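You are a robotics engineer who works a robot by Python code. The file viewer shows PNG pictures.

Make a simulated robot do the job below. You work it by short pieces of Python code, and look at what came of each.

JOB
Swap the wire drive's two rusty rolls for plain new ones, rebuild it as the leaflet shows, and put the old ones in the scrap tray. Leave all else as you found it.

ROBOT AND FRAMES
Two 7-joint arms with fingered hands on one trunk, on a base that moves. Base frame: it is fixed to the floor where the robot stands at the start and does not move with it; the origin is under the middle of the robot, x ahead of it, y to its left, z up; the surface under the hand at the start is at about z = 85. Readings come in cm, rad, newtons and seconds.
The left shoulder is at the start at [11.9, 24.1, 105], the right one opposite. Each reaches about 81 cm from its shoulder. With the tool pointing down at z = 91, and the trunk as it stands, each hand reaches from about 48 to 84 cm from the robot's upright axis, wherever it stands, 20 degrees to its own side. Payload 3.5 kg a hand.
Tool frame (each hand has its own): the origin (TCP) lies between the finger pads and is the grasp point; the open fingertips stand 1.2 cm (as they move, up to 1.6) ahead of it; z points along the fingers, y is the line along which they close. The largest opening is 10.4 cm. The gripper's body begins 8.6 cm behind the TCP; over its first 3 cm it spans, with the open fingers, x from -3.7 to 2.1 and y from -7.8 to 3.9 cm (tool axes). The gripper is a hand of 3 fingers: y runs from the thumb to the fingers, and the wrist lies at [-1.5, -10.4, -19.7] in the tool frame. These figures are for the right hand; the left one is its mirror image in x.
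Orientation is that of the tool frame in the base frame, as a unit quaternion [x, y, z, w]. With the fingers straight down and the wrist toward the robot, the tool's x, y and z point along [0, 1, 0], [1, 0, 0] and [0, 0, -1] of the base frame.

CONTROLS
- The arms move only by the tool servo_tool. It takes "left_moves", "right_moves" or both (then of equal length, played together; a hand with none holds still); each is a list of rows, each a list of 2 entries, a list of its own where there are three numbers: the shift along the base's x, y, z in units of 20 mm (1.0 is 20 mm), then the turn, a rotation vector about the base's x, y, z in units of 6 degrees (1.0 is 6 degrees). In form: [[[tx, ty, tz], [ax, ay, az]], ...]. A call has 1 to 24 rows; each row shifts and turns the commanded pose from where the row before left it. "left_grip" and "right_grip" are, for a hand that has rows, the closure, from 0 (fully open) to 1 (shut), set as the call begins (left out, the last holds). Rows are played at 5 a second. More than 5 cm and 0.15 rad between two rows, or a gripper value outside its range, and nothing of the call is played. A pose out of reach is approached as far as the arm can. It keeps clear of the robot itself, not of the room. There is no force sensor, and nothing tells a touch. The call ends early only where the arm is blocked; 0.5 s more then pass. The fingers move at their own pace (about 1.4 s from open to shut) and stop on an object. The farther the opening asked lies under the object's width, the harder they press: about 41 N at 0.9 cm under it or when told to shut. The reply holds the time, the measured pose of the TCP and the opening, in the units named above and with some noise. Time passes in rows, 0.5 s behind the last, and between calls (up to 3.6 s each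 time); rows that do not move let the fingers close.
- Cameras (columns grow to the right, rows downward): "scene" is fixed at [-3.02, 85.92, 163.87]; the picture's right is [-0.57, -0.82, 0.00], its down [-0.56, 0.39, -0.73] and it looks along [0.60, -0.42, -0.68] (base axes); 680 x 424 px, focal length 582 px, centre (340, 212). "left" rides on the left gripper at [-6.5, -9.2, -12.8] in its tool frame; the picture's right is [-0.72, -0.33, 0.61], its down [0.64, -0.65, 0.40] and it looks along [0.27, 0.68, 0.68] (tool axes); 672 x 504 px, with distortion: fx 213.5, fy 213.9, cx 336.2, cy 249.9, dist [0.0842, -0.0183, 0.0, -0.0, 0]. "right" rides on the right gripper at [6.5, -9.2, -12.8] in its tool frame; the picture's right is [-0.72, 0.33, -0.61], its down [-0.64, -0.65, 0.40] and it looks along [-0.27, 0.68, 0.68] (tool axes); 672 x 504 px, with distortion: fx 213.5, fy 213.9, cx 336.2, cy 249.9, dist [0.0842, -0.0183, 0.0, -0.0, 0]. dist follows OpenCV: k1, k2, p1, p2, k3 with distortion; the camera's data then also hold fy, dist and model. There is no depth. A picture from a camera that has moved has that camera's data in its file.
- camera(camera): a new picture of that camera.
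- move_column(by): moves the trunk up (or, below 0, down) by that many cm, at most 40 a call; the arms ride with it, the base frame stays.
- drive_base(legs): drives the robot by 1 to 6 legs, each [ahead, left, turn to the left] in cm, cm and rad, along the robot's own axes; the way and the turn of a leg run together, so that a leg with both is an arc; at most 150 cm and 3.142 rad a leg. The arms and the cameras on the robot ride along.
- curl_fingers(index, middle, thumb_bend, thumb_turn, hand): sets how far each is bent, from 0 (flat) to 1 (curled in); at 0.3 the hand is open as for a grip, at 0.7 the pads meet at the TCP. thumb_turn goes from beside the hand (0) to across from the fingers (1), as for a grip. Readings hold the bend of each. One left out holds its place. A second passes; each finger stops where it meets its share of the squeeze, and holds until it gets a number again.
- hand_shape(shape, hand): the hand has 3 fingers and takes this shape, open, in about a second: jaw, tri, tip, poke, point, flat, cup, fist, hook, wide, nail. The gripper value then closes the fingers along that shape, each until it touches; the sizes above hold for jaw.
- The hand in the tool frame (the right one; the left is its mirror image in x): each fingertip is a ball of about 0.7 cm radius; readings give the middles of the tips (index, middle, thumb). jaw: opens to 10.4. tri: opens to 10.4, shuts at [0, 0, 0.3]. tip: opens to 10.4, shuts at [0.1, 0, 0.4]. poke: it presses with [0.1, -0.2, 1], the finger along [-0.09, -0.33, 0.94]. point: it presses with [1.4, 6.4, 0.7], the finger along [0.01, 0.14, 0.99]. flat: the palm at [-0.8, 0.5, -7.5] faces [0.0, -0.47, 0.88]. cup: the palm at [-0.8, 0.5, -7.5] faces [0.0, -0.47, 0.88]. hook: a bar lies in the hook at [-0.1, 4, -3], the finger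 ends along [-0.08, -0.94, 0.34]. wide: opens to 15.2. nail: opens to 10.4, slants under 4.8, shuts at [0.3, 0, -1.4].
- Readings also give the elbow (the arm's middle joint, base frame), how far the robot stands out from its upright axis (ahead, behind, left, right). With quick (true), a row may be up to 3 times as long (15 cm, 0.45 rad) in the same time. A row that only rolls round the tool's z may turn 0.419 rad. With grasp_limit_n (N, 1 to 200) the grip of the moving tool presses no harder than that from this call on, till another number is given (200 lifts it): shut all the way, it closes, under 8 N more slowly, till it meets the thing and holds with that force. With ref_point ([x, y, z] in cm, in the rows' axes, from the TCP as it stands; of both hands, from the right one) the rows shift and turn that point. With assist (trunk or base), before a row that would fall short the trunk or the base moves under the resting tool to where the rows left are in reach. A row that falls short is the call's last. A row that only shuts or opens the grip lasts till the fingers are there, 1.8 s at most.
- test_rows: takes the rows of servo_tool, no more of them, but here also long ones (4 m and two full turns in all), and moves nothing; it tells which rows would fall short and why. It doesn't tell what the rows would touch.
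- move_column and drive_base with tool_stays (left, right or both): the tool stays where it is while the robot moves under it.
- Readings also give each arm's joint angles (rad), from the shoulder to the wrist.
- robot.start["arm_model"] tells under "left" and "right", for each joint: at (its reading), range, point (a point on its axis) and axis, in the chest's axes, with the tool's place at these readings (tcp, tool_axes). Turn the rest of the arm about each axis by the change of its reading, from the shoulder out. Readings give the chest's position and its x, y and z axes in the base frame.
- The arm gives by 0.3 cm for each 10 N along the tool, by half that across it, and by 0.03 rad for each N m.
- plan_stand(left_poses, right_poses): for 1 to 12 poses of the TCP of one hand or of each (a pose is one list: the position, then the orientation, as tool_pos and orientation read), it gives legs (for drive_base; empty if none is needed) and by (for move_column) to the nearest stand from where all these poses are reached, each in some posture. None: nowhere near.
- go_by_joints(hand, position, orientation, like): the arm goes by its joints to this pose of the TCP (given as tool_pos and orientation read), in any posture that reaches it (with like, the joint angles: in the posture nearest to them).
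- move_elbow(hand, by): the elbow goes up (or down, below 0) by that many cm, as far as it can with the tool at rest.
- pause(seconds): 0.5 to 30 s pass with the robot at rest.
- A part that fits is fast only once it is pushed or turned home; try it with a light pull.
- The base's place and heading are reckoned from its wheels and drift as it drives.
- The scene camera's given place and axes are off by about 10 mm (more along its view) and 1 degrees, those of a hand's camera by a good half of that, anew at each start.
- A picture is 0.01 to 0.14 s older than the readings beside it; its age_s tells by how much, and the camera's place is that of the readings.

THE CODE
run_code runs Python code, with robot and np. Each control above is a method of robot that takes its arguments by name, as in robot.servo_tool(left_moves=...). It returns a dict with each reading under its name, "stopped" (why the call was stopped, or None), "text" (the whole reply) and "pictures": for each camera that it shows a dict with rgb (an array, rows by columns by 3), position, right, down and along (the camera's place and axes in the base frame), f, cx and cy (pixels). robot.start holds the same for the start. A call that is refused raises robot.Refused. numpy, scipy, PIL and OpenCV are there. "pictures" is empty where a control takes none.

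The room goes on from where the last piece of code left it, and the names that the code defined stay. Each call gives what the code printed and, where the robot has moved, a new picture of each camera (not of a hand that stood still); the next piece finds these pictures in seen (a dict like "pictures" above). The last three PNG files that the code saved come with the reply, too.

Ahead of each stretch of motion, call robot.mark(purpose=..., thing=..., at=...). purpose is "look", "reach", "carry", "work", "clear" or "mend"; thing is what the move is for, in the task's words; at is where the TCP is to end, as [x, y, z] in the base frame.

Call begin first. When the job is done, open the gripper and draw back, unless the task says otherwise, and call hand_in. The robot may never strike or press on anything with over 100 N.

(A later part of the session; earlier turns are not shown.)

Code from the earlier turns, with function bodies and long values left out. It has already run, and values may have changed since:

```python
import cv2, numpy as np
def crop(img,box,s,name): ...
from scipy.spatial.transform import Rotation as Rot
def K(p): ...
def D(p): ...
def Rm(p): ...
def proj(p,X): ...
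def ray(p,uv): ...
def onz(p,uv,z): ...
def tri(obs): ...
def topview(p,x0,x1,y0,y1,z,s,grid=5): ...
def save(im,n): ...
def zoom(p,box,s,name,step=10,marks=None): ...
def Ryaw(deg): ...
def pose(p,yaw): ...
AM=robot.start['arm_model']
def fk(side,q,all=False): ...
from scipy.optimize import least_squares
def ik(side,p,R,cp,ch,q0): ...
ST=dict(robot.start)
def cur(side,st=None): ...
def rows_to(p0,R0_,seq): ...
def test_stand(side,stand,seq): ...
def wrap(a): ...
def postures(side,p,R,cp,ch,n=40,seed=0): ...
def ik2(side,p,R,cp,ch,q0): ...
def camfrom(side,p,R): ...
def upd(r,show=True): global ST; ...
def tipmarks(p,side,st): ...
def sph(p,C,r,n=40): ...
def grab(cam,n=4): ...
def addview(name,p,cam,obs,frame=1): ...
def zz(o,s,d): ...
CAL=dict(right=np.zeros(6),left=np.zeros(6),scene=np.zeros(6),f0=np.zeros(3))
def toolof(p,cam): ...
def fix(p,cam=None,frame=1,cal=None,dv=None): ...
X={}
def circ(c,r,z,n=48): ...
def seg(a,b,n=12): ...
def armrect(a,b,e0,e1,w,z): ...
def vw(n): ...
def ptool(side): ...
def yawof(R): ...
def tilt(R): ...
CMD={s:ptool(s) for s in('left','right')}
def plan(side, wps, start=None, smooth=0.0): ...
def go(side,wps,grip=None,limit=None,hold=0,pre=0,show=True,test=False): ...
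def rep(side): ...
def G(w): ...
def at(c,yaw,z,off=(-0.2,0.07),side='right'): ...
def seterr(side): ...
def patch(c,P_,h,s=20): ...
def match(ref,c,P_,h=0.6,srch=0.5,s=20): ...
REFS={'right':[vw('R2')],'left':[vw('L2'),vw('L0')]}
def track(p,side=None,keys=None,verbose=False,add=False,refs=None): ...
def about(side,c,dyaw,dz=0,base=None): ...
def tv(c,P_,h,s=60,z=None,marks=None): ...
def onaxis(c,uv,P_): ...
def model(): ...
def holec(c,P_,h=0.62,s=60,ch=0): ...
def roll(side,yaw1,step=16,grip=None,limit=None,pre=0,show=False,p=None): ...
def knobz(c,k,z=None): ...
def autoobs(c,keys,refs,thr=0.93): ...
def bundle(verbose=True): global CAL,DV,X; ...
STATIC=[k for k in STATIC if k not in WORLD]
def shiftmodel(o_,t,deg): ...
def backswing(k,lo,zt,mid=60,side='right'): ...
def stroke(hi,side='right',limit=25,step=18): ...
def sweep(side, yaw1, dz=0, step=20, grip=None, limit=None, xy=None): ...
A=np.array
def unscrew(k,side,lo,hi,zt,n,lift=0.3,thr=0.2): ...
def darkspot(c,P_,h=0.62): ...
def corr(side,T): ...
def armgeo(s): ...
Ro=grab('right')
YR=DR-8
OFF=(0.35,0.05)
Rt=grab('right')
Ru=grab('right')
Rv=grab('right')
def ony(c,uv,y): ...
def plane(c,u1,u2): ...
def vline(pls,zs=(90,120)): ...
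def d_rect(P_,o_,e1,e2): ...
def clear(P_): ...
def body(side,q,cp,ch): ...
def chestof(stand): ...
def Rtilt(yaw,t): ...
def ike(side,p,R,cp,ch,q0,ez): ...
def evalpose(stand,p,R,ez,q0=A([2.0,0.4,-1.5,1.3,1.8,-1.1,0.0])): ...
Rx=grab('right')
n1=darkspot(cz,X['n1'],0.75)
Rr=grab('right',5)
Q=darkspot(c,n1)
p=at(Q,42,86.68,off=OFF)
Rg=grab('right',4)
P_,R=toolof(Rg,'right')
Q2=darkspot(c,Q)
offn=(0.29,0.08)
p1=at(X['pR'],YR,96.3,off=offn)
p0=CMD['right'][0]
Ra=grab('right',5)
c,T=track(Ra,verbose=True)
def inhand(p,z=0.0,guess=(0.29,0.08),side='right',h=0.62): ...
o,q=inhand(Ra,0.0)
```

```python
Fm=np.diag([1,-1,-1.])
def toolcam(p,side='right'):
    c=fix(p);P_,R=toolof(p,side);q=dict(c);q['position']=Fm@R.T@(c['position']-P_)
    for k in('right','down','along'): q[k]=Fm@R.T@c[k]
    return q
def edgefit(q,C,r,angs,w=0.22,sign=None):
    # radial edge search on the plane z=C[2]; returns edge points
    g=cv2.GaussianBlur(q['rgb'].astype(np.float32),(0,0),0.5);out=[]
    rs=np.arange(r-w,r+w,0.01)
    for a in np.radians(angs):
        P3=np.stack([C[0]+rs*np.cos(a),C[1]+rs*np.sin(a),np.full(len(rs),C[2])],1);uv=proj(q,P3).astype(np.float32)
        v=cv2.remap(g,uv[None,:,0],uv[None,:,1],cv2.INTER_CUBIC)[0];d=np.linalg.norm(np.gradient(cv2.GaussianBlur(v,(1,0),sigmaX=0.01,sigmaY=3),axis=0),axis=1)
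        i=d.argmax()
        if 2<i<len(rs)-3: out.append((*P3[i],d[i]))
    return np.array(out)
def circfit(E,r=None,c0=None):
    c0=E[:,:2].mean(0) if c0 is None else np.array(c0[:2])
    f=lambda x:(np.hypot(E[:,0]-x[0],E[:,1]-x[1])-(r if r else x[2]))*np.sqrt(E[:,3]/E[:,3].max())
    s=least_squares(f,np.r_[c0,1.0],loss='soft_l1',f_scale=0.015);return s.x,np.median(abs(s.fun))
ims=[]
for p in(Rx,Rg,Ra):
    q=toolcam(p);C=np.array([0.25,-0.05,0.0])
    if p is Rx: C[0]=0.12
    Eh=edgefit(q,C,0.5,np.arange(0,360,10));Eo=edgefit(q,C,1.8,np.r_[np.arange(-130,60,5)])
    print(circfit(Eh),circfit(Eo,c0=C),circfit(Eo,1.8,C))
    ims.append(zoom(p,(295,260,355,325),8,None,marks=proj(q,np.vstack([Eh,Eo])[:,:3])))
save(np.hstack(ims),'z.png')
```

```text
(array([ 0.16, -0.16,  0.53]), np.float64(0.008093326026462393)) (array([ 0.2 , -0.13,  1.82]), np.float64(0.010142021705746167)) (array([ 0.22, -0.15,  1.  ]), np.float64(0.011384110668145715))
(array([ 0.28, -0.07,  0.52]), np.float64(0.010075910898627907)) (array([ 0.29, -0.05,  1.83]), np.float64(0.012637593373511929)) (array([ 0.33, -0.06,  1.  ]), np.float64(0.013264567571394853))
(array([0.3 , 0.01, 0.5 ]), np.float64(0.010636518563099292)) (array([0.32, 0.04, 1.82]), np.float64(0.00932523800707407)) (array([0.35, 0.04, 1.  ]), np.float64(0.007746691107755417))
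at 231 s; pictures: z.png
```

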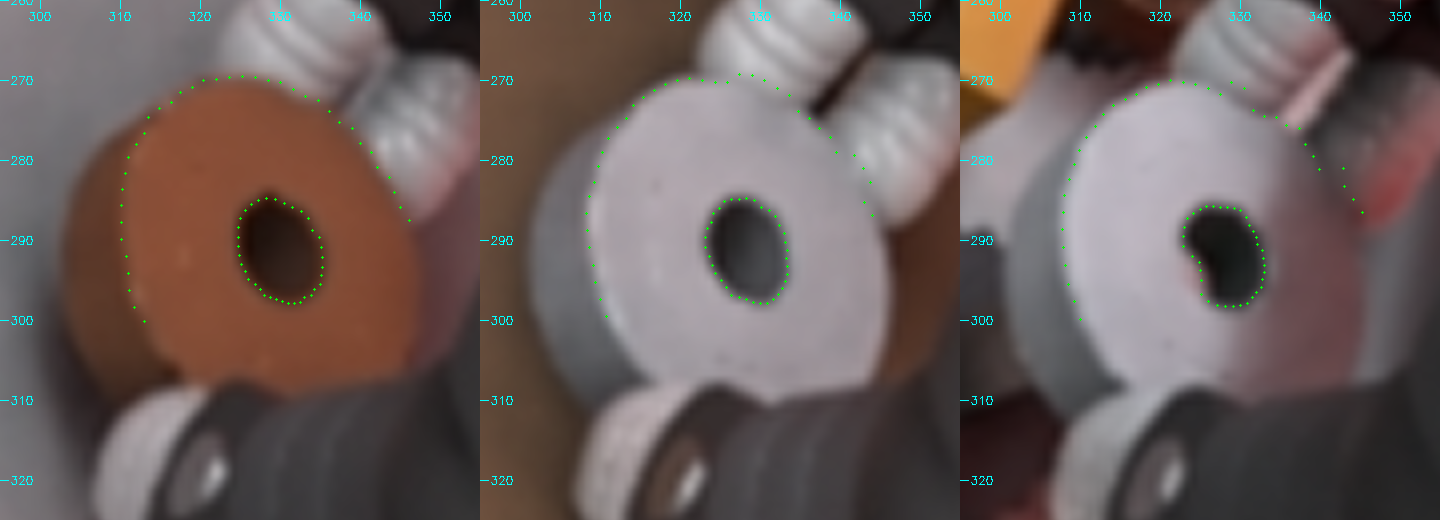

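```python
offn=np.array([0.31,-0.02,0])
def err_to(T,off,tgt):
    Cc=T[0]+T[1]@off;e=np.array(tgt[:2])-Cc[:2];print('   part at',Cc,'error',e);return np.r_[e,0]
e=err_to(T,offn,X['pR'])
p2=CMD['right'][0]+e;p2[2]=94.15
go('right',[(np.r_[p2[:2],95.2],YR,1.2),(p2,YR,0.6)],hold=1)
Rb=grab('right',5);c,T=track(Rb)
def rollin(p,C=(0.3,0.0,0.0),side='right'):
    q=toolcam(p,side);C=np.array(C,float)*[1,-1,1]
    Eh=edgefit(q,C,0.5,np.arange(0,360,10));Eo=edgefit(q,C,1.8,np.r_[np.arange(-130,60,5)])
    a=circfit(Eh)[0];b=circfit(Eo,1.82,C)[0];print('   hole',a*[1,-1,1],'rim',b[:2]*[1,-1]);return np.r_[(a[:2]+b[:2])/2*[1,-1],0]
offn=rollin(Rb);e=err_to(T,offn,X['pR'])
zoom(Rb,(240,210,380,350),7,'z.png');
```

```text
part at [64.83 28.26 96.34] error [0.04 0.23]
right t 231.9 cmd [65.19 28.62 94.15] 85.7 | pic [65.15 28.67 94.21] 85.57 [0.11 0.  ] | read [65.15 28.79 94.2 ] 85.64 [ 0.11 -0.  ] w 2.81
   tips [[0.94, 2.06, 0.48], [-0.71, 1.99, 0.33], [-0.03, -2.43, 0.32]] q [2.138, 0.433, -1.669, 1.618, 2.066, -0.976, -0.398] chest [23.24, 28.07, 105.57]
  track n=18 med 0.16 px | true tool [65.22 28.55 94.23] yaw 85.59 [ 0.08 -0.05] dv [ 0.08 -0.11  0.03]
   hole [ 0.31 -0.02  0.5 ] rim [ 0.31 -0.06]
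   part at [64.91 28.54 94.23] error [-0.04 -0.05]
at 232 s; pictures: scene, right, z.png
```

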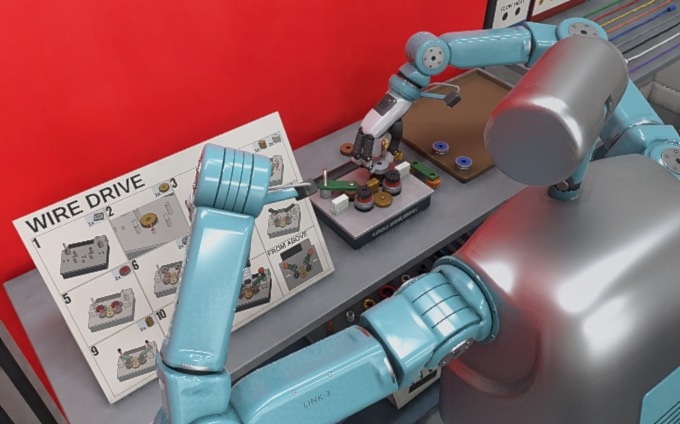

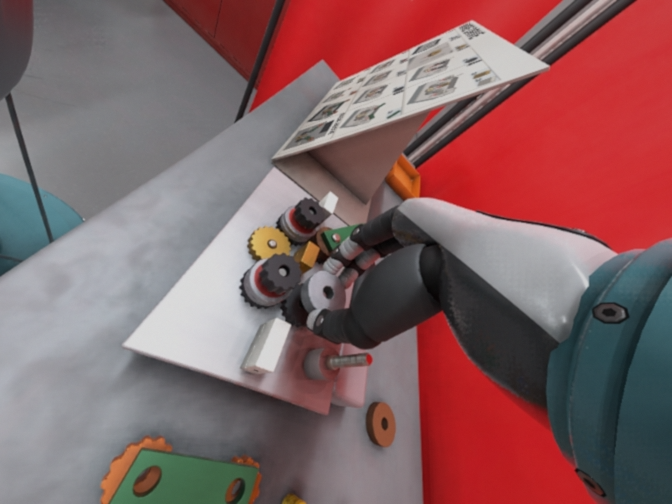

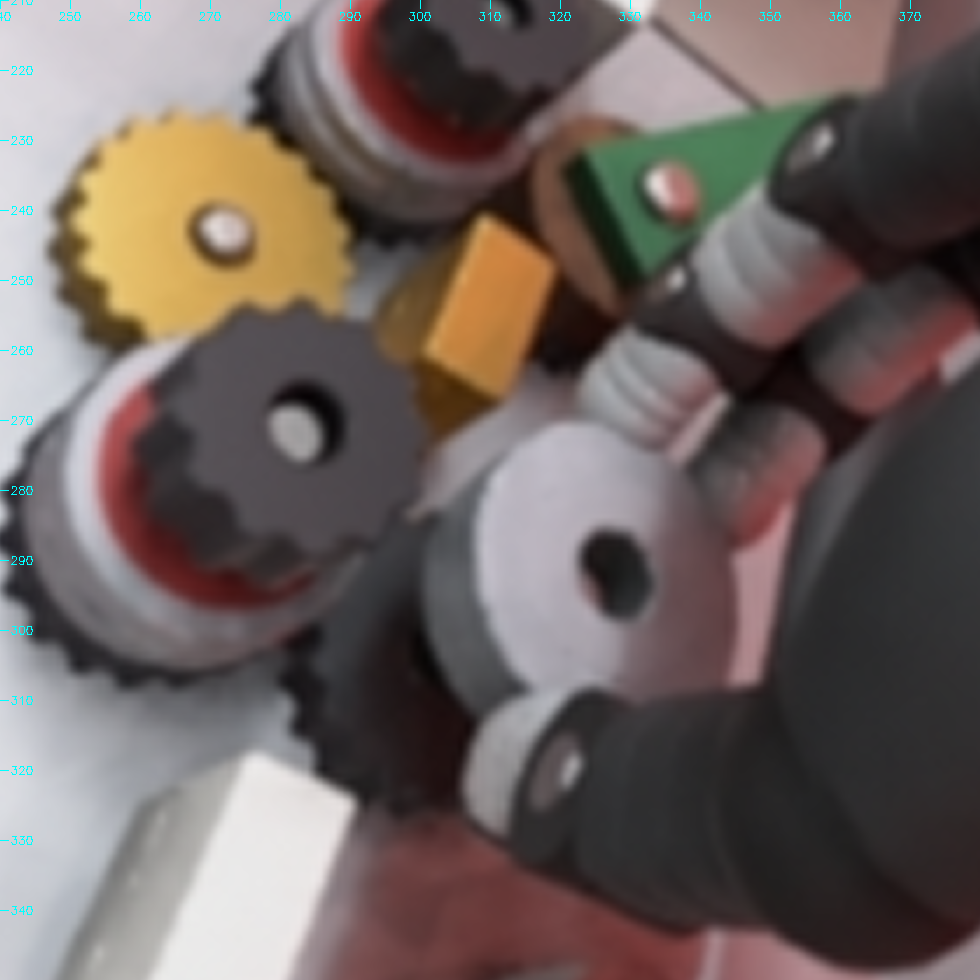

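```python
p3=CMD['right'][0]+e;p3[2]=93.25
go('right',[(p3+[0,0,0.65],YR,0.3),(p3,YR,0.25)],hold=0)
Rc=grab('right',5);c,T=track(Rc);o=rollin(Rc);e=err_to(T,o,X['pR'])
save(np.hstack([zoom(p,(280,240,370,340),7,None) for p in(Rb,Rc)]),'z.png')
```

```text
right t 233.0 cmd [65.15 28.58 93.25] 85.7 | pic [65.32 28.55 93.37] 85.54 [ 0.15 -0.08] | read [65.14 28.64 93.23] 85.53 [ 0.11 -0.  ] w 2.84
   tips [[0.79, 2.01, 0.43], [-0.8, 1.94, 0.21], [0.04, -2.22, 0.38]] q [2.124, 0.435, -1.676, 1.627, 2.049, -0.962, -0.396] chest [23.23, 28.04, 105.57]
  track n=18 med 0.16 px | true tool [65.22 28.5  93.37] yaw 85.54 [ 0.01 -0.21] dv [-0.1  -0.05  0.  ]
   hole [ 0.36 -0.03  0.51] rim [ 0.33 -0.05]
   part at [64.88 28.49 93.37] error [-0.01  0.01]
at 233 s; pictures: scene, right, z.png
```

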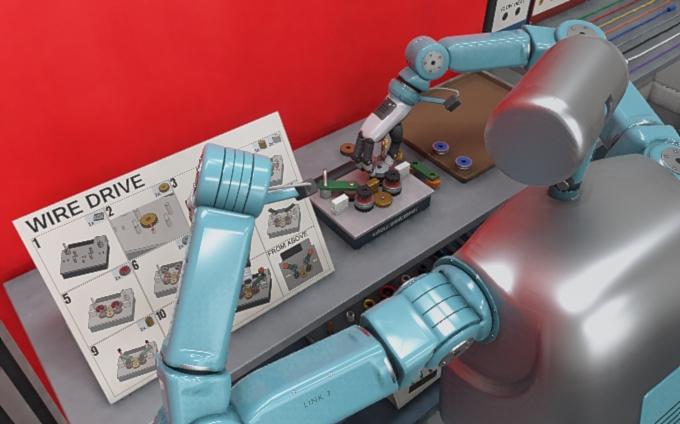

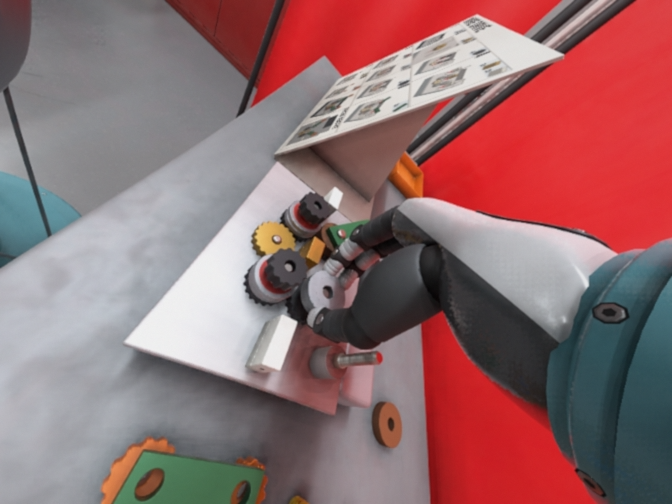

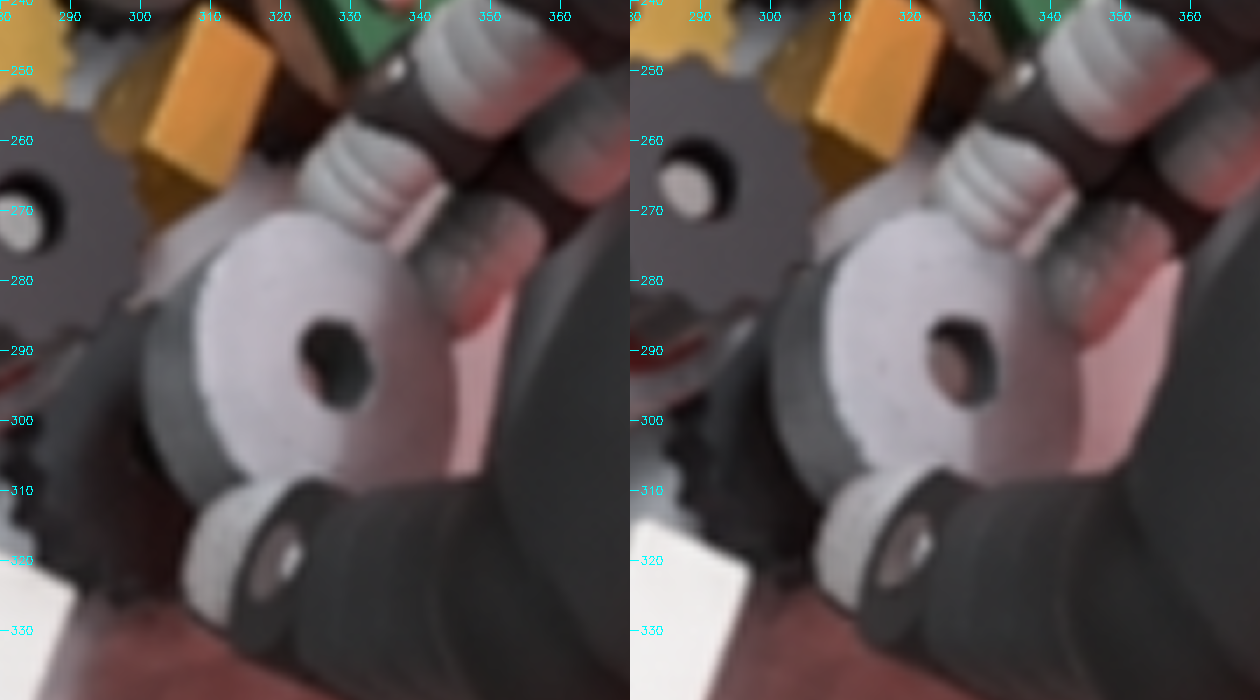

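```python
p4=CMD['right'][0].copy();p4[2]=91.5
go('right',[(p4+[0,0,0.5],YR,0.45),(p4,YR,0.25)],hold=0)
Rd=grab('right',5);c,T=track(Rd);o=rollin(Rd);e=err_to(T,o,X['pR'])
save(np.hstack([zoom(Rc,(280,240,370,340),7,None),zoom(Rd,(280,240,370,340),7,None,marks=np.vstack([proj(c,circ(X['pR'],1.8,91.65)),proj(c,circ(X['pR'],0.36,92.7,12))]))]),'z.png')
```

```text
right t 234.3 cmd [65.15 28.58 91.5 ] 85.7 | pic [65.22 28.55 91.69] 85.48 [0.31 0.2 ] | read [65.1  28.72 91.68] 85.53 [0.23 0.11] w 2.74
   tips [[0.79, 2.01, 0.43], [-0.8, 1.94, 0.21], [0.04, -2.22, 0.38]] q [2.117, 0.44, -1.709, 1.644, 2.044, -0.918, -0.405] chest [23.29, 27.94, 105.49]
  track n=16 med 0.20 px | true tool [65.22 28.48 91.8 ] yaw 85.57 [ 0.13 -0.11] dv [ 0.01 -0.07  0.11]
   hole [ 0.35 -0.01  0.53] rim [ 0.32 -0.01]
   part at [64.89 28.5  91.8 ] error [-0.03 -0.  ]
at 234 s; pictures: scene, right, z.png
```

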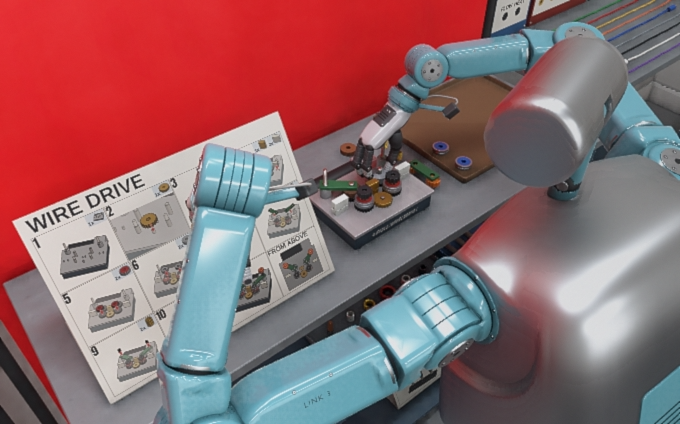

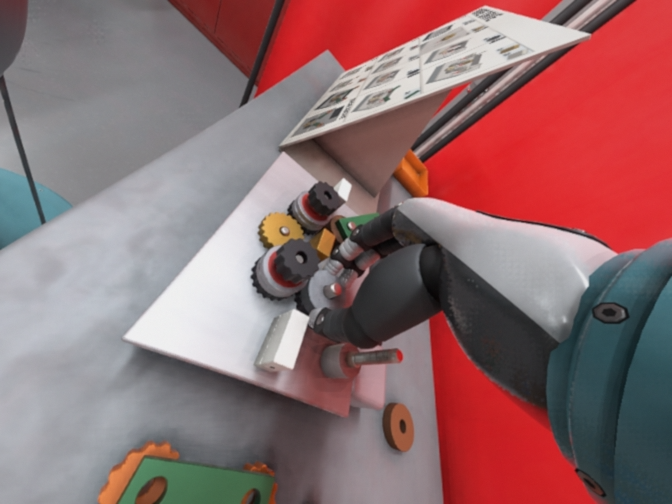

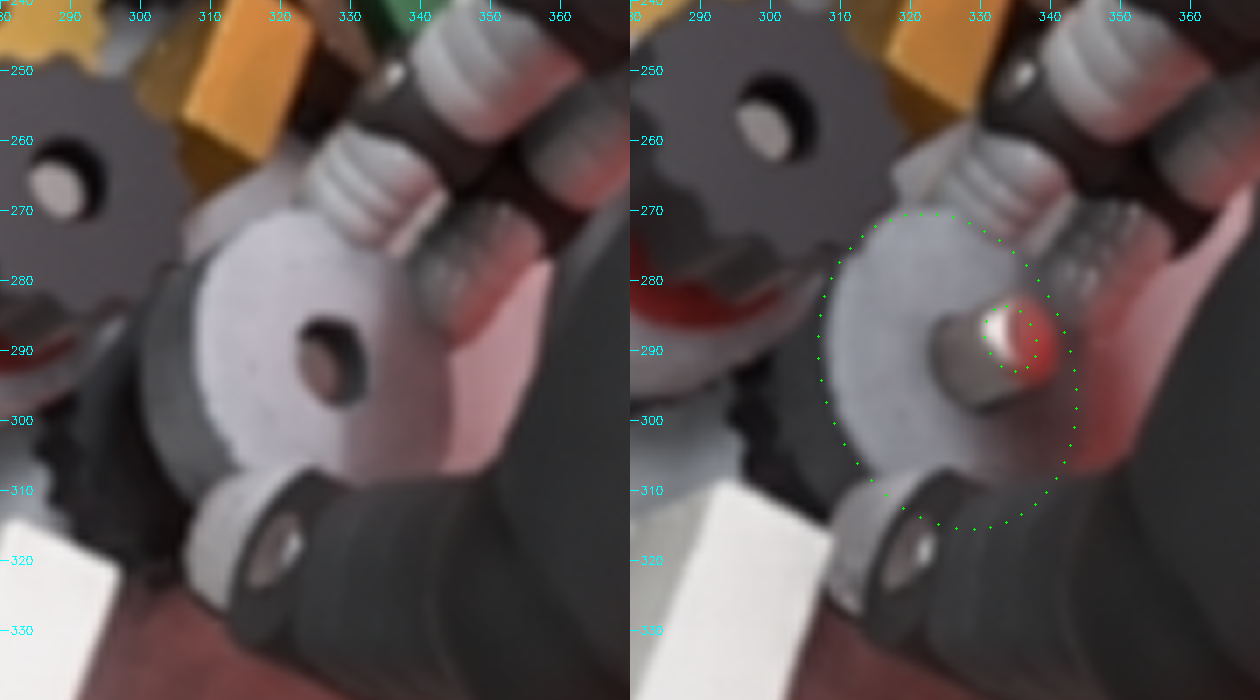

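```python
pics=[(k,v) for k,v in globals().items() if isinstance(v,dict) and 'rgb' in v and v.get('cam')=='right' and k not in('p','q','c')]
for k,v in pics:
    P_,R=toolof(v,'right')
    if np.linalg.norm(P_[:2]-X['pR'][:2])<3.5: print(k,P_,round(yawof(R),1))
for i,v in enumerate(REFS['right']):
    P_,R=toolof(v,'right');print(i,P_,round(yawof(R),1))
```

```text
Ra [65.03 28.21 96.26] 85.6
Rb [65.15 28.67 94.21] 85.6
Rc [65.32 28.55 93.37] 85.5
Rd [65.22 28.55 91.69] 85.5
Ro [66.67 26.74 95.05] 44.4
co [66.62 26.58 95.39] 44.3
Rp0 [66.48 26.84 92.67] 44.5
cp0 [66.65 26.72 93.05] 44.5
Rp [66.48 26.82 92.71] 44.5
cp [66.62 26.71 93.12] 44.4
Rq [66.61 26.79 97.8 ] 44.5
cq [66.58 26.71 98.28] 44.4
Rt [65.37 28.31 94.66] 85.7
ct [65.43 28.29 94.98] 85.6
Ru [65.05 28.57 91.54] 85.8
cu [65.12 28.44 92.08] 85.7
Rv [65.15 28.39 91.63] 85.7
cv_ [65.13 28.37 92.12] 85.7
Rw [65.17 28.48 92.26] 85.8
cw [65.2  28.34 92.7 ] 85.7
0 [ 65.46  21.28 106.35] 45.1
1 [68.25 24.85 99.65] 45.0
2 [68.71 24.96 97.19] 130.1
3 [68.2  24.9  97.04] -49.7
4 [68.49 24.66 96.44] 105.2
5 [68.28 24.73 96.62] 65.4
6 [68.04 24.96 96.39] 59.9
7 [ 63.93  19.01 100.07] 69.7
8 [67.68 39.45 96.71] 114.8
9 [67.38 39.65 99.5 ] -18.1
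10 [67.48 39.47 97.93] 44.8
11 [65.43 28.29 94.98] 85.6
at 234 s; pictures: none, as the robot has not moved
```

```python
ims=[]
for p in(Rt,Ru,Rv,Rd):
    c,T=track(p)
    Eo=edgefit(c,np.r_[X['pR'][:2],91.65],1.8,np.arange(95,250,4),w=0.3)
    print(circfit(Eo,1.82,X['pR']))
    ims.append(tv(c,X['pR'],2.5,s=70,z=91.65))
save(np.hstack(ims),'z.png')
save(np.hstack([zoom(p,(290,250,360,330),7,None) for p in(Ru,Rv,Rd)]),'z2.png')
```

```text
track n=18 med 0.01 px | true tool [65.39 28.34 94.57] yaw 85.76 [0.06 0.22] dv [ 0.01  0.03 -0.1 ]
(array([64.9 , 28.54,  1.  ]), np.float64(0.01364643645930225))
  track n=17 med 0.34 px | true tool [65.08 28.49 91.66] yaw 85.85 [-0.1  0.1] dv [ 0.03 -0.08  0.12]
(array([64.92, 28.57,  1.  ]), np.float64(0.01303997248171024))
  track n=17 med 0.32 px | true tool [65.09 28.41 91.71] yaw 85.85 [-0.08  0.1 ] dv [-0.06  0.02  0.08]
(array([64.92, 28.62,  1.  ]), np.float64(0.017430620260075094))
  track n=16 med 0.20 px | true tool [65.22 28.48 91.8 ] yaw 85.57 [ 0.13 -0.11] dv [ 0.01 -0.07  0.11]
(array([64.97, 28.58,  1.  ]), np.float64(0.013628632017442355))
at 234 s; pictures: z.png, z2.png
```

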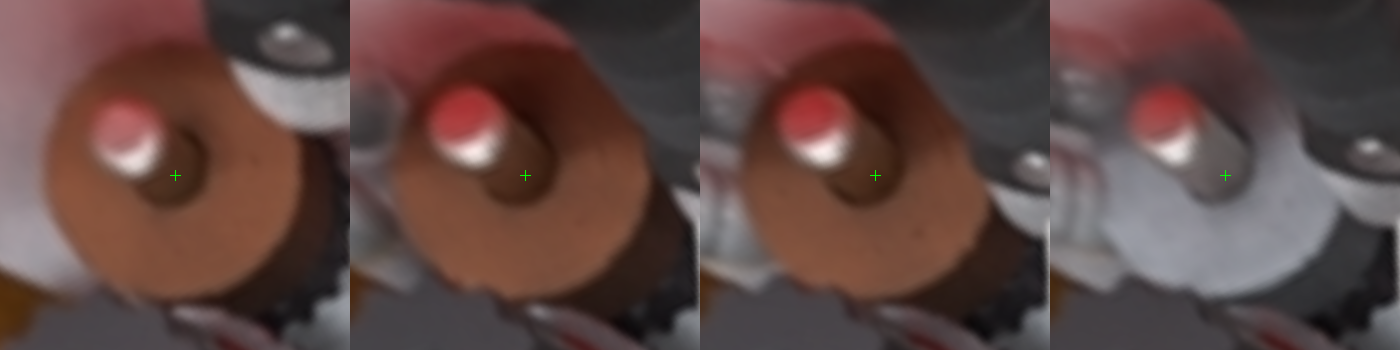

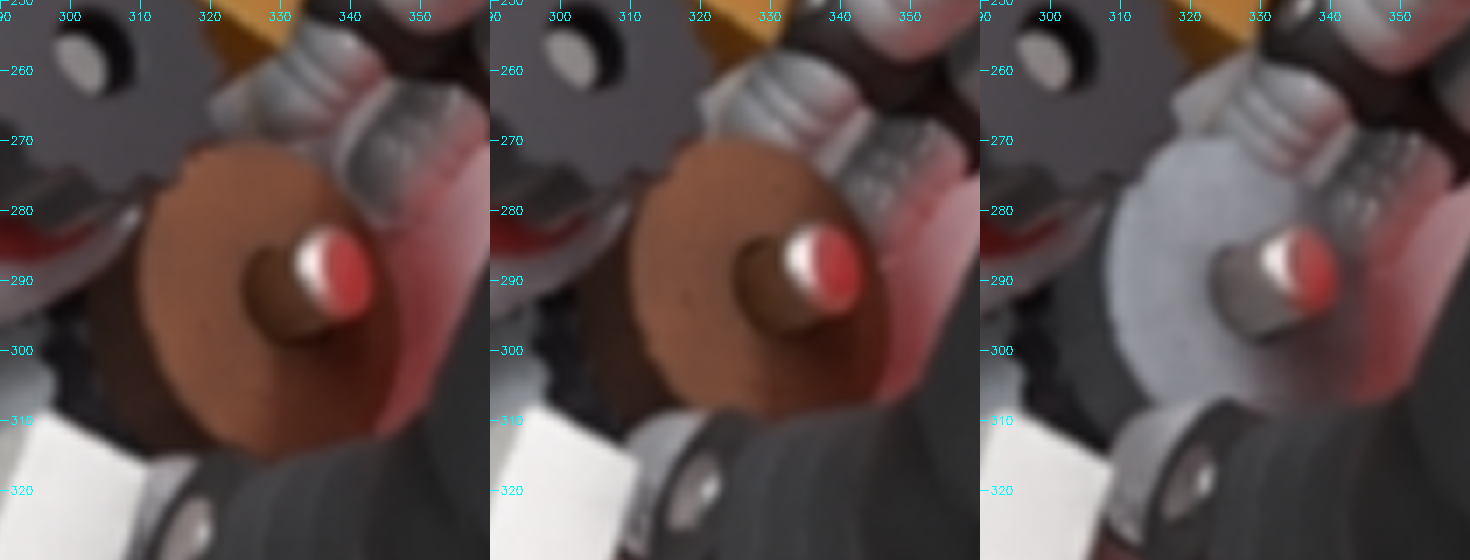

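```python
print(ST['left_joint angles'],ST['left_elbow'] if 'left_elbow' in ST else [k for k in ST])
print(armgeo('L'),armgeo('R'))
```

```text
[0.497, 1.475, 0.867, 2.204, 1.765, -1.97, 0.613] [27.76, 82.3, 104.46]
(array([65.92, 37.64]), np.float64(52.65802905929728), np.float64(4.99755347553003)) (array([66.63, 26.71]), np.float64(-45.47228311751917), np.float64(5.0084608728663715))
at 234 s; pictures: none, as the robot has not moved
```

```python
def resample(poses,n,start):
    # spread a pose list over n rows
    full=[start]+poses;out=[]
    for i in range(1,n+1):
        s=i*len(poses)/n;k=min(int(np.floor(s)),len(poses)-1);a=s-k
        (p0,R0),(p1,R1)=full[k],full[k+1]
        out.append((p0+(p1-p0)*a,Rot.from_rotvec(Rot.from_matrix(R1@R0.T).as_rotvec()*a).as_matrix()@R0))
    return out
def go2(L,Rr_,gl=None,gr=None,limit=None,dl=0,dr=0,hold=0,test=False,show=True):
    pl=[CMD['left']]*dl+plan('left',L);pr=[CMD['right']]*dr+plan('right',Rr_);n=max(len(pl),len(pr))+hold
    pl+=[pl[-1]]*(n-len(pl));pr+=[pr[-1]]*(n-len(pr));assert n<=24,n
    fl=lambda s,ps:[[[float(a) for a in x] for x in row] for row in rows_to(*CMD[s],ps)]
    kw=dict(left_moves=fl('left',pl),right_moves=fl('right',pr))
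    if test: print(n,robot.test_rows(**kw)['text'].split('\n')[0]);return
    if gl is not None: kw['left_grip']=float(gl)
    if gr is not None: kw['right_grip']=float(gr)
    if limit is not None: kw['grasp_limit_n']=limit
    r=robot.servo_tool(**kw);upd(r,False);CMD['left']=pl[-1];CMD['right']=pr[-1]
    if r['stopped']: print('STOPPED',r['stopped'])
    if show: rep('left');rep('right')
mL,dL,_=armgeo('L');yL=dL-90
LW=[((51,56,106.5),-12,4),((56,44,103.5),-27,4),((63,38.5,100),yL,3),(np.r_[mL,97.0],yL,2)]
go('left',LW,test=True)
cp_,ch_=A(ST['chest position']),np.array([ST[k] for k in ST if 'chest' in k and 'position' not in k]).reshape(3,3).T
print([k for k in ST if 'chest' in k],ch_)
q=A(ST['left_joint angles']);print(AM['left']['range'])
for p,R in plan('left',LW+[(np.r_[mL,92.5],yL,2)])[1::2]:
    q,e=ike('left',p,R,cp_,ch_,q,106);bd,el=body('left',q,cp_,ch_)
    print(p,q.round(2),round(e,2),el.round(0),{k:round(float((clear(v[0])-v[1]).min(0)[0]),1) for k,v in bd.items()})
```

```text
every row is in reach
['chest position', 'chest axes'] [[ 0.96  0.01  0.28]
 [-0.01  1.   -0.  ]
 [-0.28  0.    0.96]]
[[-1.15192, 2.96706], [-0.40143, 2.56563], [-2.56563, 2.56563], [0.03491, 2.51327], [-2.86234, 2.86234], [-2.00713, 2.00713], [-3.00197, 3.00197]]
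Traceback (most recent call last):
  File "code89", line 28, in <module>
    q,e=ike('left',p,R,cp_,ch_,q,106);bd,el=body('left',q,cp_,ch_)
        ~~~^^^^^^^^^^^^^^^^^^^^^^^^^^
  File "code71", line 28, in ike
    s=least_squares(f,np.clip(q0,lo+.02,hi-.02),bounds=(lo+0.05,hi-0.05),max_nfev=40);return s.x,np.linalg.norm(s.fun[:6])
ValueError: Initial guess is outside of provided bounds
at 234 s; pictures: scene
```

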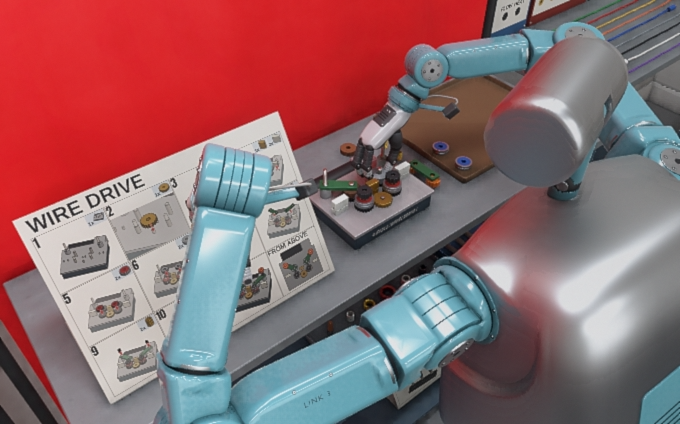

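```python
lo_,hi_=np.array(AM['left']['range']).T
for ez in(100,106,112):
  q=np.clip(A(ST['left_joint angles']),lo_+.06,hi_-.06);print('elbow',ez)
  for p,R in plan('left',LW+[(np.r_[mL,92.5],yL,2)])[1::3]+[(np.r_[mL,92.5],Ryaw(yL))]:
    q,e=ike('left',p,R,cp_,ch_,np.clip(q,lo_+.06,hi_-.06),ez);bd,el=body('left',q,cp_,ch_)
    print(p,q.round(2),round(e,2),el.round(0),{k:round(float((clear(v[0])-v[1]).min(0)[0]),1) for k,v in bd.items()})
```

```text
elbow 100
[ 50.01  62.04 106.98] [-1.1   1.62  2.39  2.3   1.85 -1.81  0.74] 0.01 [ 29.  82. 108.] {'upper': 25.1, 'elbow': 23.6, 'fore': 26.1, 'wrist': 25.4, 'flange': 18.3, 'cam': 27.1, 'hand': 11.4}
[ 52.25  53.   105.75] [-1.1   1.92  2.34  2.37  1.79 -1.78  0.92] 0.01 [ 37.  79. 109.] {'upper': 18.4, 'elbow': 16.9, 'fore': 19.4, 'wrist': 22.7, 'flange': 15.9, 'cam': 25.6, 'hand': 9.4}
[ 56.   44.  103.5] [-1.1   2.2   2.15  2.32  1.63 -1.65  0.94] 0.01 [ 45.  75. 110.] {'upper': 12.8, 'elbow': 11.3, 'fore': 13.8, 'wrist': 17.8, 'flange': 11.5, 'cam': 22.4, 'hand': 6.6}
[ 61.25  39.88 100.88] [-1.1   2.31  1.95  2.16  1.52 -1.46  0.77] 0.01 [ 47.  72. 110.] {'upper': 10.7, 'elbow': 9.2, 'fore': 11.7, 'wrist': 11.3, 'flange': 6.5, 'cam': 17.7, 'hand': 6.4}
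[64.95 37.93 98.  ] [-1.1   2.37  1.8   2.04  1.46 -1.32  0.68] 0.01 [ 49.  71. 110.] {'upper': 9.6, 'elbow': 8.1, 'fore': 8.1, 'wrist': 6.6, 'flange': 4.1, 'cam': 14.2, 'hand': 6.1}
[65.92 37.64 94.  ] [-1.1   2.36  1.66  2.06  1.39 -1.19  0.7 ] 0.01 [ 49.  71. 110.] {'upper': 9.4, 'elbow': 7.9, 'fore': 5.4, 'wrist': 3.9, 'flange': 3.0, 'cam': 12.1, 'hand': 5.8}
[65.92 37.64 92.5 ] [-1.1   2.35  1.61  2.07  1.36 -1.15  0.72] 0.01 [ 48.  71. 109.] {'upper': 9.4, 'elbow': 7.9, 'fore': 4.7, 'wrist': 3.2, 'flange': 2.5, 'cam': 11.5, 'hand': 5.8}
elbow 106
[ 50.01  62.04 106.98] [-1.1   1.62  2.4   2.3   1.85 -1.81  0.74] 0.0 [ 29.  82. 108.] {'upper': 25.1, 'elbow': 23.6, 'fore': 26.1, 'wrist': 25.4, 'flange': 18.3, 'cam': 27.1, 'hand': 11.4}
[ 52.25  53.   105.75] [-1.1   1.92  2.34  2.37  1.79 -1.78  0.92] 0.0 [ 37.  79. 109.] {'upper': 18.4, 'elbow': 16.9, 'fore': 19.4, 'wrist': 22.7, 'flange': 15.9, 'cam': 25.6, 'hand': 9.4}
[ 56.   44.  103.5] [-1.1   2.2   2.15  2.32  1.63 -1.65  0.94] 0.0 [ 45.  75. 110.] {'upper': 12.8, 'elbow': 11.3, 'fore': 13.8, 'wrist': 17.8, 'flange': 11.5, 'cam': 22.4, 'hand': 6.6}
[ 61.25  39.88 100.88] [-1.1   2.31  1.95  2.16  1.52 -1.46  0.77] 0.0 [ 47.  72. 110.] {'upper': 10.7, 'elbow': 9.2, 'fore': 11.7, 'wrist': 11.3, 'flange': 6.5, 'cam': 17.7, 'hand': 6.4}
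[64.95 37.93 98.  ] [-1.1   2.37  1.8   2.04  1.46 -1.32  0.68] 0.0 [ 49.  71. 110.] {'upper': 9.6, 'elbow': 8.1, 'fore': 8.1, 'wrist': 6.6, 'flange': 4.1, 'cam': 14.2, 'hand': 6.1}
[65.92 37.64 94.  ] [-1.1   2.36  1.66  2.06  1.39 -1.19  0.7 ] 0.0 [ 49.  71. 110.] {'upper': 9.4, 'elbow': 7.9, 'fore': 5.4, 'wrist': 3.9, 'flange': 3.0, 'cam': 12.1, 'hand': 5.8}
[65.92 37.64 92.5 ] [-1.1   2.35  1.61  2.07  1.36 -1.15  0.72] 0.0 [ 48.  71. 109.] {'upper': 9.4, 'elbow': 7.9, 'fore': 4.7, 'wrist': 3.2, 'flange': 2.5, 'cam': 11.5, 'hand': 5.8}
elbow 112
[ 50.01  62.04 106.98] [ 1.06  1.8   0.09  2.3   1.94 -1.55  0.65] 0.0 [ 23.  81. 112.] {'upper': 28.0, 'elbow': 31.0, 'fore': 26.9, 'wrist': 25.4, 'flange': 18.3, 'cam': 27.1, 'hand': 11.4}
[ 52.25  53.   105.75] [-0.64  1.84  1.82  2.37  1.84 -1.61  0.88] 0.0 [ 34.  80. 112.] {'upper': 22.9, 'elbow': 21.4, 'fore': 23.9, 'wrist': 22.7, 'flange': 15.9, 'cam': 25.6, 'hand': 9.4}
[ 56.   44.  103.5] [-0.97  2.16  2.    2.31  1.66 -1.56  0.93] 0.0 [ 43.  75. 112.] {'upper': 15.0, 'elbow': 13.5, 'fore': 16.0, 'wrist': 17.8, 'flange': 11.5, 'cam': 22.4, 'hand': 6.6}
[ 61.25  39.88 100.88] [-0.99  2.29  1.82  2.16  1.56 -1.37  0.77] 0.0 [ 46.  73. 112.] {'upper': 12.5, 'elbow': 11.0, 'fore': 12.8, 'wrist': 11.3, 'flange': 6.5, 'cam': 17.7, 'hand': 6.4}
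[64.95 37.93 98.  ] [-0.99  2.36  1.67  2.04  1.5  -1.23  0.69] 0.0 [ 48.  71. 112.] {'upper': 11.2, 'elbow': 9.7, 'fore': 8.1, 'wrist': 6.6, 'flange': 4.1, 'cam': 14.2, 'hand': 6.1}
[65.92 37.64 94.  ] [-0.97  2.36  1.5   2.06  1.43 -1.09  0.72] 0.0 [ 48.  71. 112.] {'upper': 11.2, 'elbow': 9.7, 'fore': 5.4, 'wrist': 3.9, 'flange': 3.0, 'cam': 12.1, 'hand': 5.8}
[65.92 37.64 92.5 ] [-0.97  2.36  1.45  2.07  1.4  -1.05  0.75] 0.0 [ 48.  71. 112.] {'upper': 11.2, 'elbow': 9.7, 'fore': 4.7, 'wrist': 3.2, 'flange': 2.5, 'cam': 11.5, 'hand': 5.8}
at 234 s; pictures: none, as the robot has not moved
```

```python
p0=CMD['right'][0].copy()
robot.mark(purpose='clear',thing='first plain new roll',at=(p0+[0,0,3]).tolist())
go('right',[(p0+[0,-0.05,0.6],YR,0.6),(p0+[0.1,-0.1,3.2],YR,1.3)],grip=G(4.2),pre=1,show=False)
Re=grab('right',4);c,T=track(Re,add=True)
Eo=edgefit(c,np.r_[X['pR'][:2],91.65],1.8,np.arange(95,250,4),w=0.3);print('roll rim',circfit(Eo,1.82,X['pR']))
save(np.hstack([tv(track(Rt)[0],X['pR'],2.5,s=90,z=91.65),tv(c,X['pR'],2.5,s=90,z=91.65)]),'z.png')
robot.mark(purpose='reach',thing='left green arm',at=np.r_[mL,92.55].tolist())
upd(robot.hand_shape(shape='tri',hand='left'),False)
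RW=[(p0+[0,-0.3,7.0],YR,2),((64.5,22,100.5),YR,3),((64.5,16,100.5),YR,3)]
go2(LW,RW,gl=G(3.3),hold=1)
La=grab('left',5);Rf=grab('right',5)
```

```text
track n=18 med 0.08 px | true tool [65.3  28.29 94.81] yaw 85.53 [ 0.15 -0.02] dv [-0.08 -0.12 -0.05]
roll rim (array([64.94, 28.57,  1.  ]), np.float64(0.00855997079983283))
  track n=18 med 0.01 px | true tool [65.39 28.34 94.57] yaw 85.76 [0.06 0.22] dv [ 0.01  0.03 -0.1 ]
left t 241.5 cmd [65.92 37.64 97.  ] -37.3 | pic [66.01 37.72 96.71] -37.39 [0.04 0.18] | read [65.9  37.72 96.74] -37.38 [-0.05  0.36] w 3.31
   tips [[-0.92, 2.36, 0.36], [0.92, 2.32, 0.37], [-0.01, -2.4, 0.3]] q [-0.517, 2.463, 1.033, 2.018, 1.709, -0.794, 0.667] chest [23.27, 28.09, 105.61]
right t 241.5 cmd [ 64.5  16.  100.5] 85.7 | pic [ 64.5   15.93 100.56] 85.41 [0.19 0.03] | read [ 64.5   16.06 100.62] 85.53 [ 0.11 -0.  ] w 3.99
   tips [[0.87, 2.86, 0.43], [-0.8, 2.7, 0.39], [0.01, -2.84, 0.31]] q [2.225, 0.756, -1.583, 1.679, 2.211, -1.227, -0.574] chest [23.27, 28.09, 105.61]
at 241 s; pictures: scene, right, left, z.png
```

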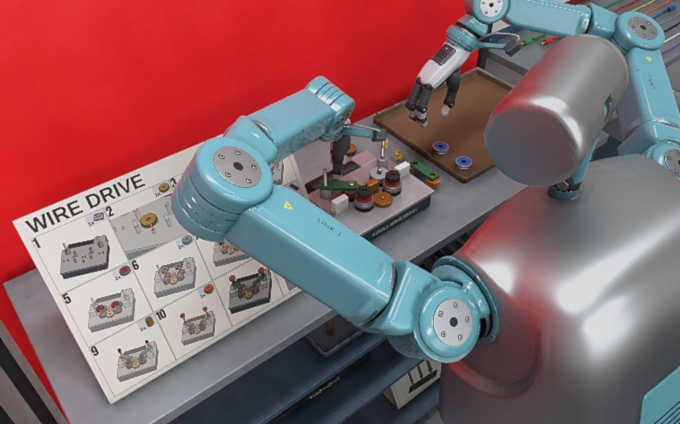

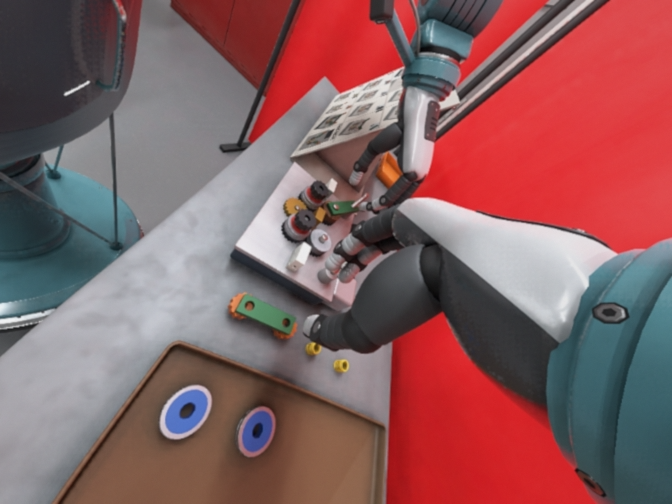

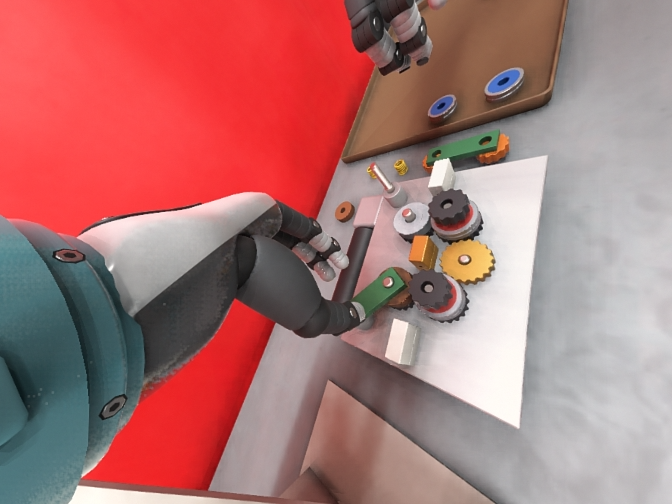

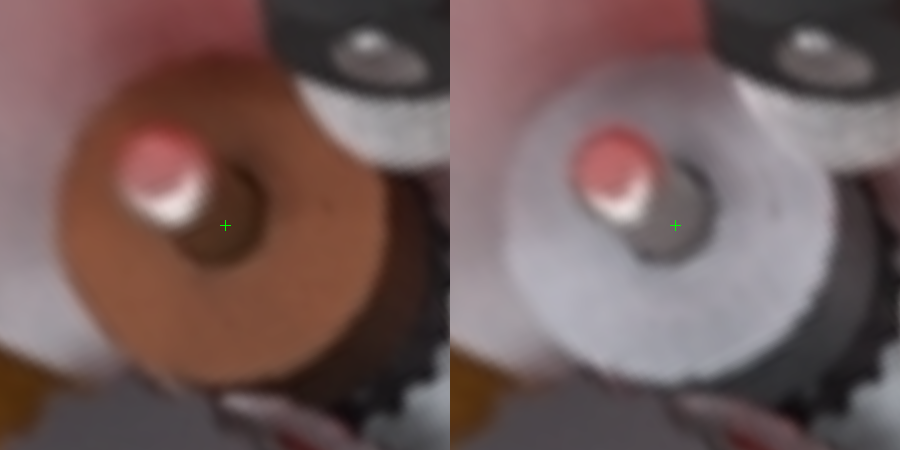

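```python
La=grab('left',5)
cL,TL=track(La,verbose=True)
cL2,TL2=track(La,verbose=True,refs=REFS['right'])
mk=np.vstack([proj(cL,np.array([X[k] for k in STATIC+['pL','pR']])),proj(cL,armrect(X['pL'],X['kL'],1.05,1.05,2.1,92.55)[0])])
zoom(La,(320,150,520,380),5,'z.png',marks=mk);
print(CAL['left'],CAL['right'])
```

```text
track n=10 med 1.94 px | true tool [65.76 37.74 97.05] yaw -37.47 [-0.06  0.58] dv [-0.25  0.02  0.35]
{'FL': (0.94, [0.5, 0.1]), 'FR': (0.96, [0.1, 0.2]), 'wLib': (0.96, [-1.7, -0.2]), 'wLif': (0.93, [-0.6, -0.4]), 'wLob': (0.94, [-0.4, -1.4]), 'wLof': (0.94, [2.6, 0.6]), 'wRib': (0.88, [-2.4, 1.1]), 'wRif': (0.92, [2.2, -0.3]), 'wRob': (0.94, [-2.2, 0.5]), 'wRof': (0.87, [3.2, -0.6])}
  track n=12 med 0.49 px | true tool [65.89 37.81 96.87] yaw -37.64 [-0.38  0.15] dv [-0.12  0.1   0.17]
{'FL': (0.99, [-0.1, 0.3]), 'FR': (0.98, [0.1, -0.1]), 'g': (0.93, [-0.2, 0.2]), 'bL': (0.95, [-0.5, -0.3]), 'gLb': (0.92, [0.1, 0.4]), 'gLf': (0.95, [-0.1, 0.3]), 'wLib': (0.96, [0.6, -0.2]), 'wLif': (0.93, [0.5, -0.4]), 'wLob': (0.95, [0.7, -1.0]), 'wLof': (0.89, [-0.3, 0.5]), 'wRib': (0.89, [-0.4, 0.0]), 'wRof': (0.86, [-1.5, -0.3])}
[ 0.1  -0.42 -0.06 -0.    0.01  0.01] [ 0.01  0.   -0.43  0.   -0.    0.  ]
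at 241 s; pictures: z.png
```

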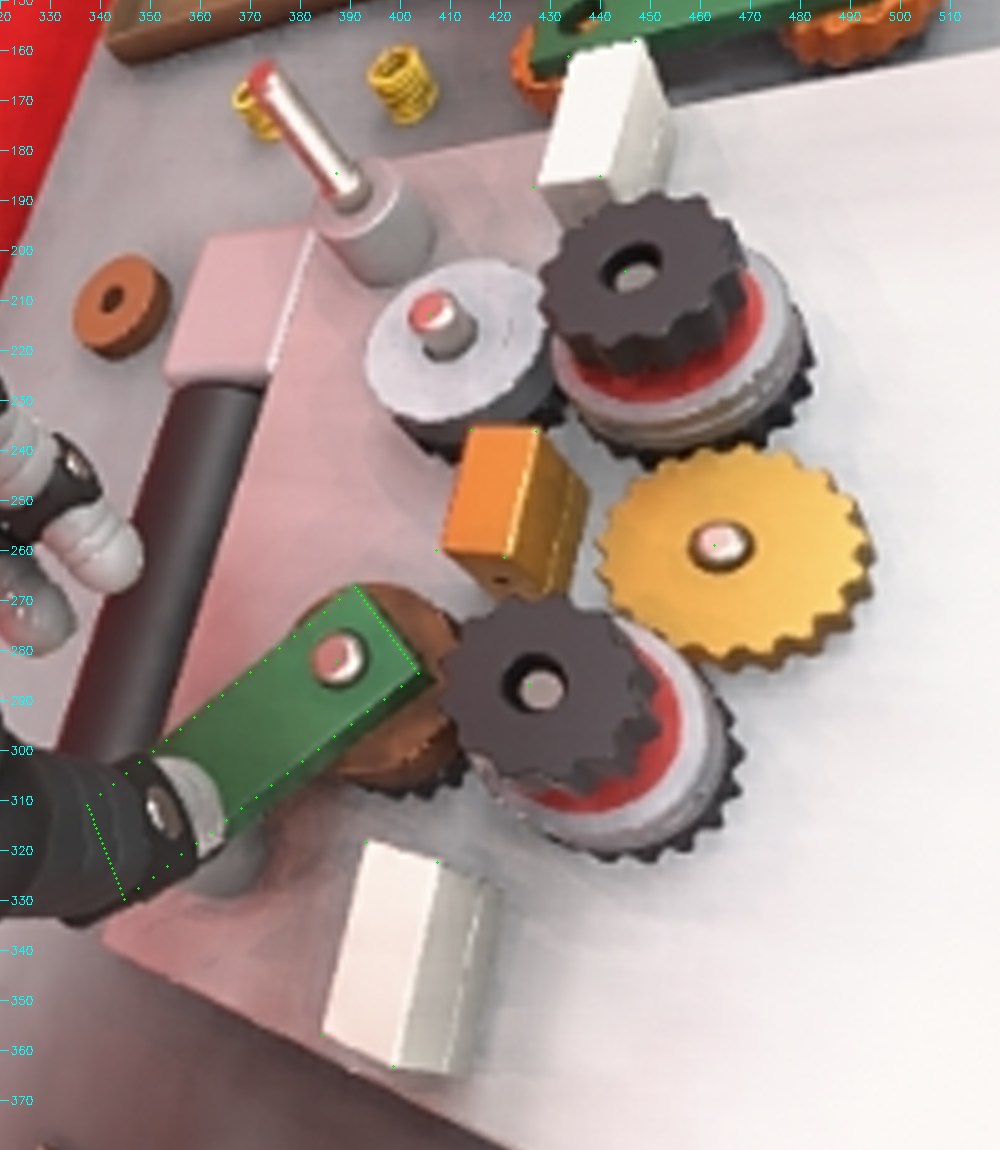

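```python
REFS['left']=[cL2]
def balls(c,T,tips,r=0.7):
    out=[]
    for t in tips:
        P_=T[0]+T[1]@A(t);v=P_-c['position'];v/=np.linalg.norm(v);a=np.cross(v,[0,0,1]);a/=np.linalg.norm(a);b=np.cross(v,a)
        s=np.linspace(0,2*np.pi,20,endpoint=False)[:,None];out.append(proj(c,P_+r*(np.cos(s)*a+np.sin(s)*b)))
    return np.vstack(out)
Rf=grab('right',6);cR,TR=track(Rf)
tipsL=[[-0.87,2.38,0.36],[0.85,2.36,0.36],[0,-2.42,0.3]]
a=zoom(La,(300,235,390,335),7,None,marks=balls(cL2,TL2,tipsL))
b=zoom(Rf,(325,150,415,250),7,None,marks=balls(cR,TL2,tipsL))
save(np.hstack([a,b]),'z.png')
P_,R=toolof(Ro,'right')
a=zoom(Ro,(282,235,372,335),7,'z2.png',marks=balls(fix(Ro),(P_,R),[[0.87,2.38,0.36],[-0.85,2.36,0.36],[0,-2.42,0.3]]))
```

```text
track n=17 med 0.26 px | true tool [ 64.44  15.92 100.69] yaw 85.44 [0.2  0.03] dv [-0.06 -0.02  0.13]
at 241 s; pictures: z.png, z2.png
```

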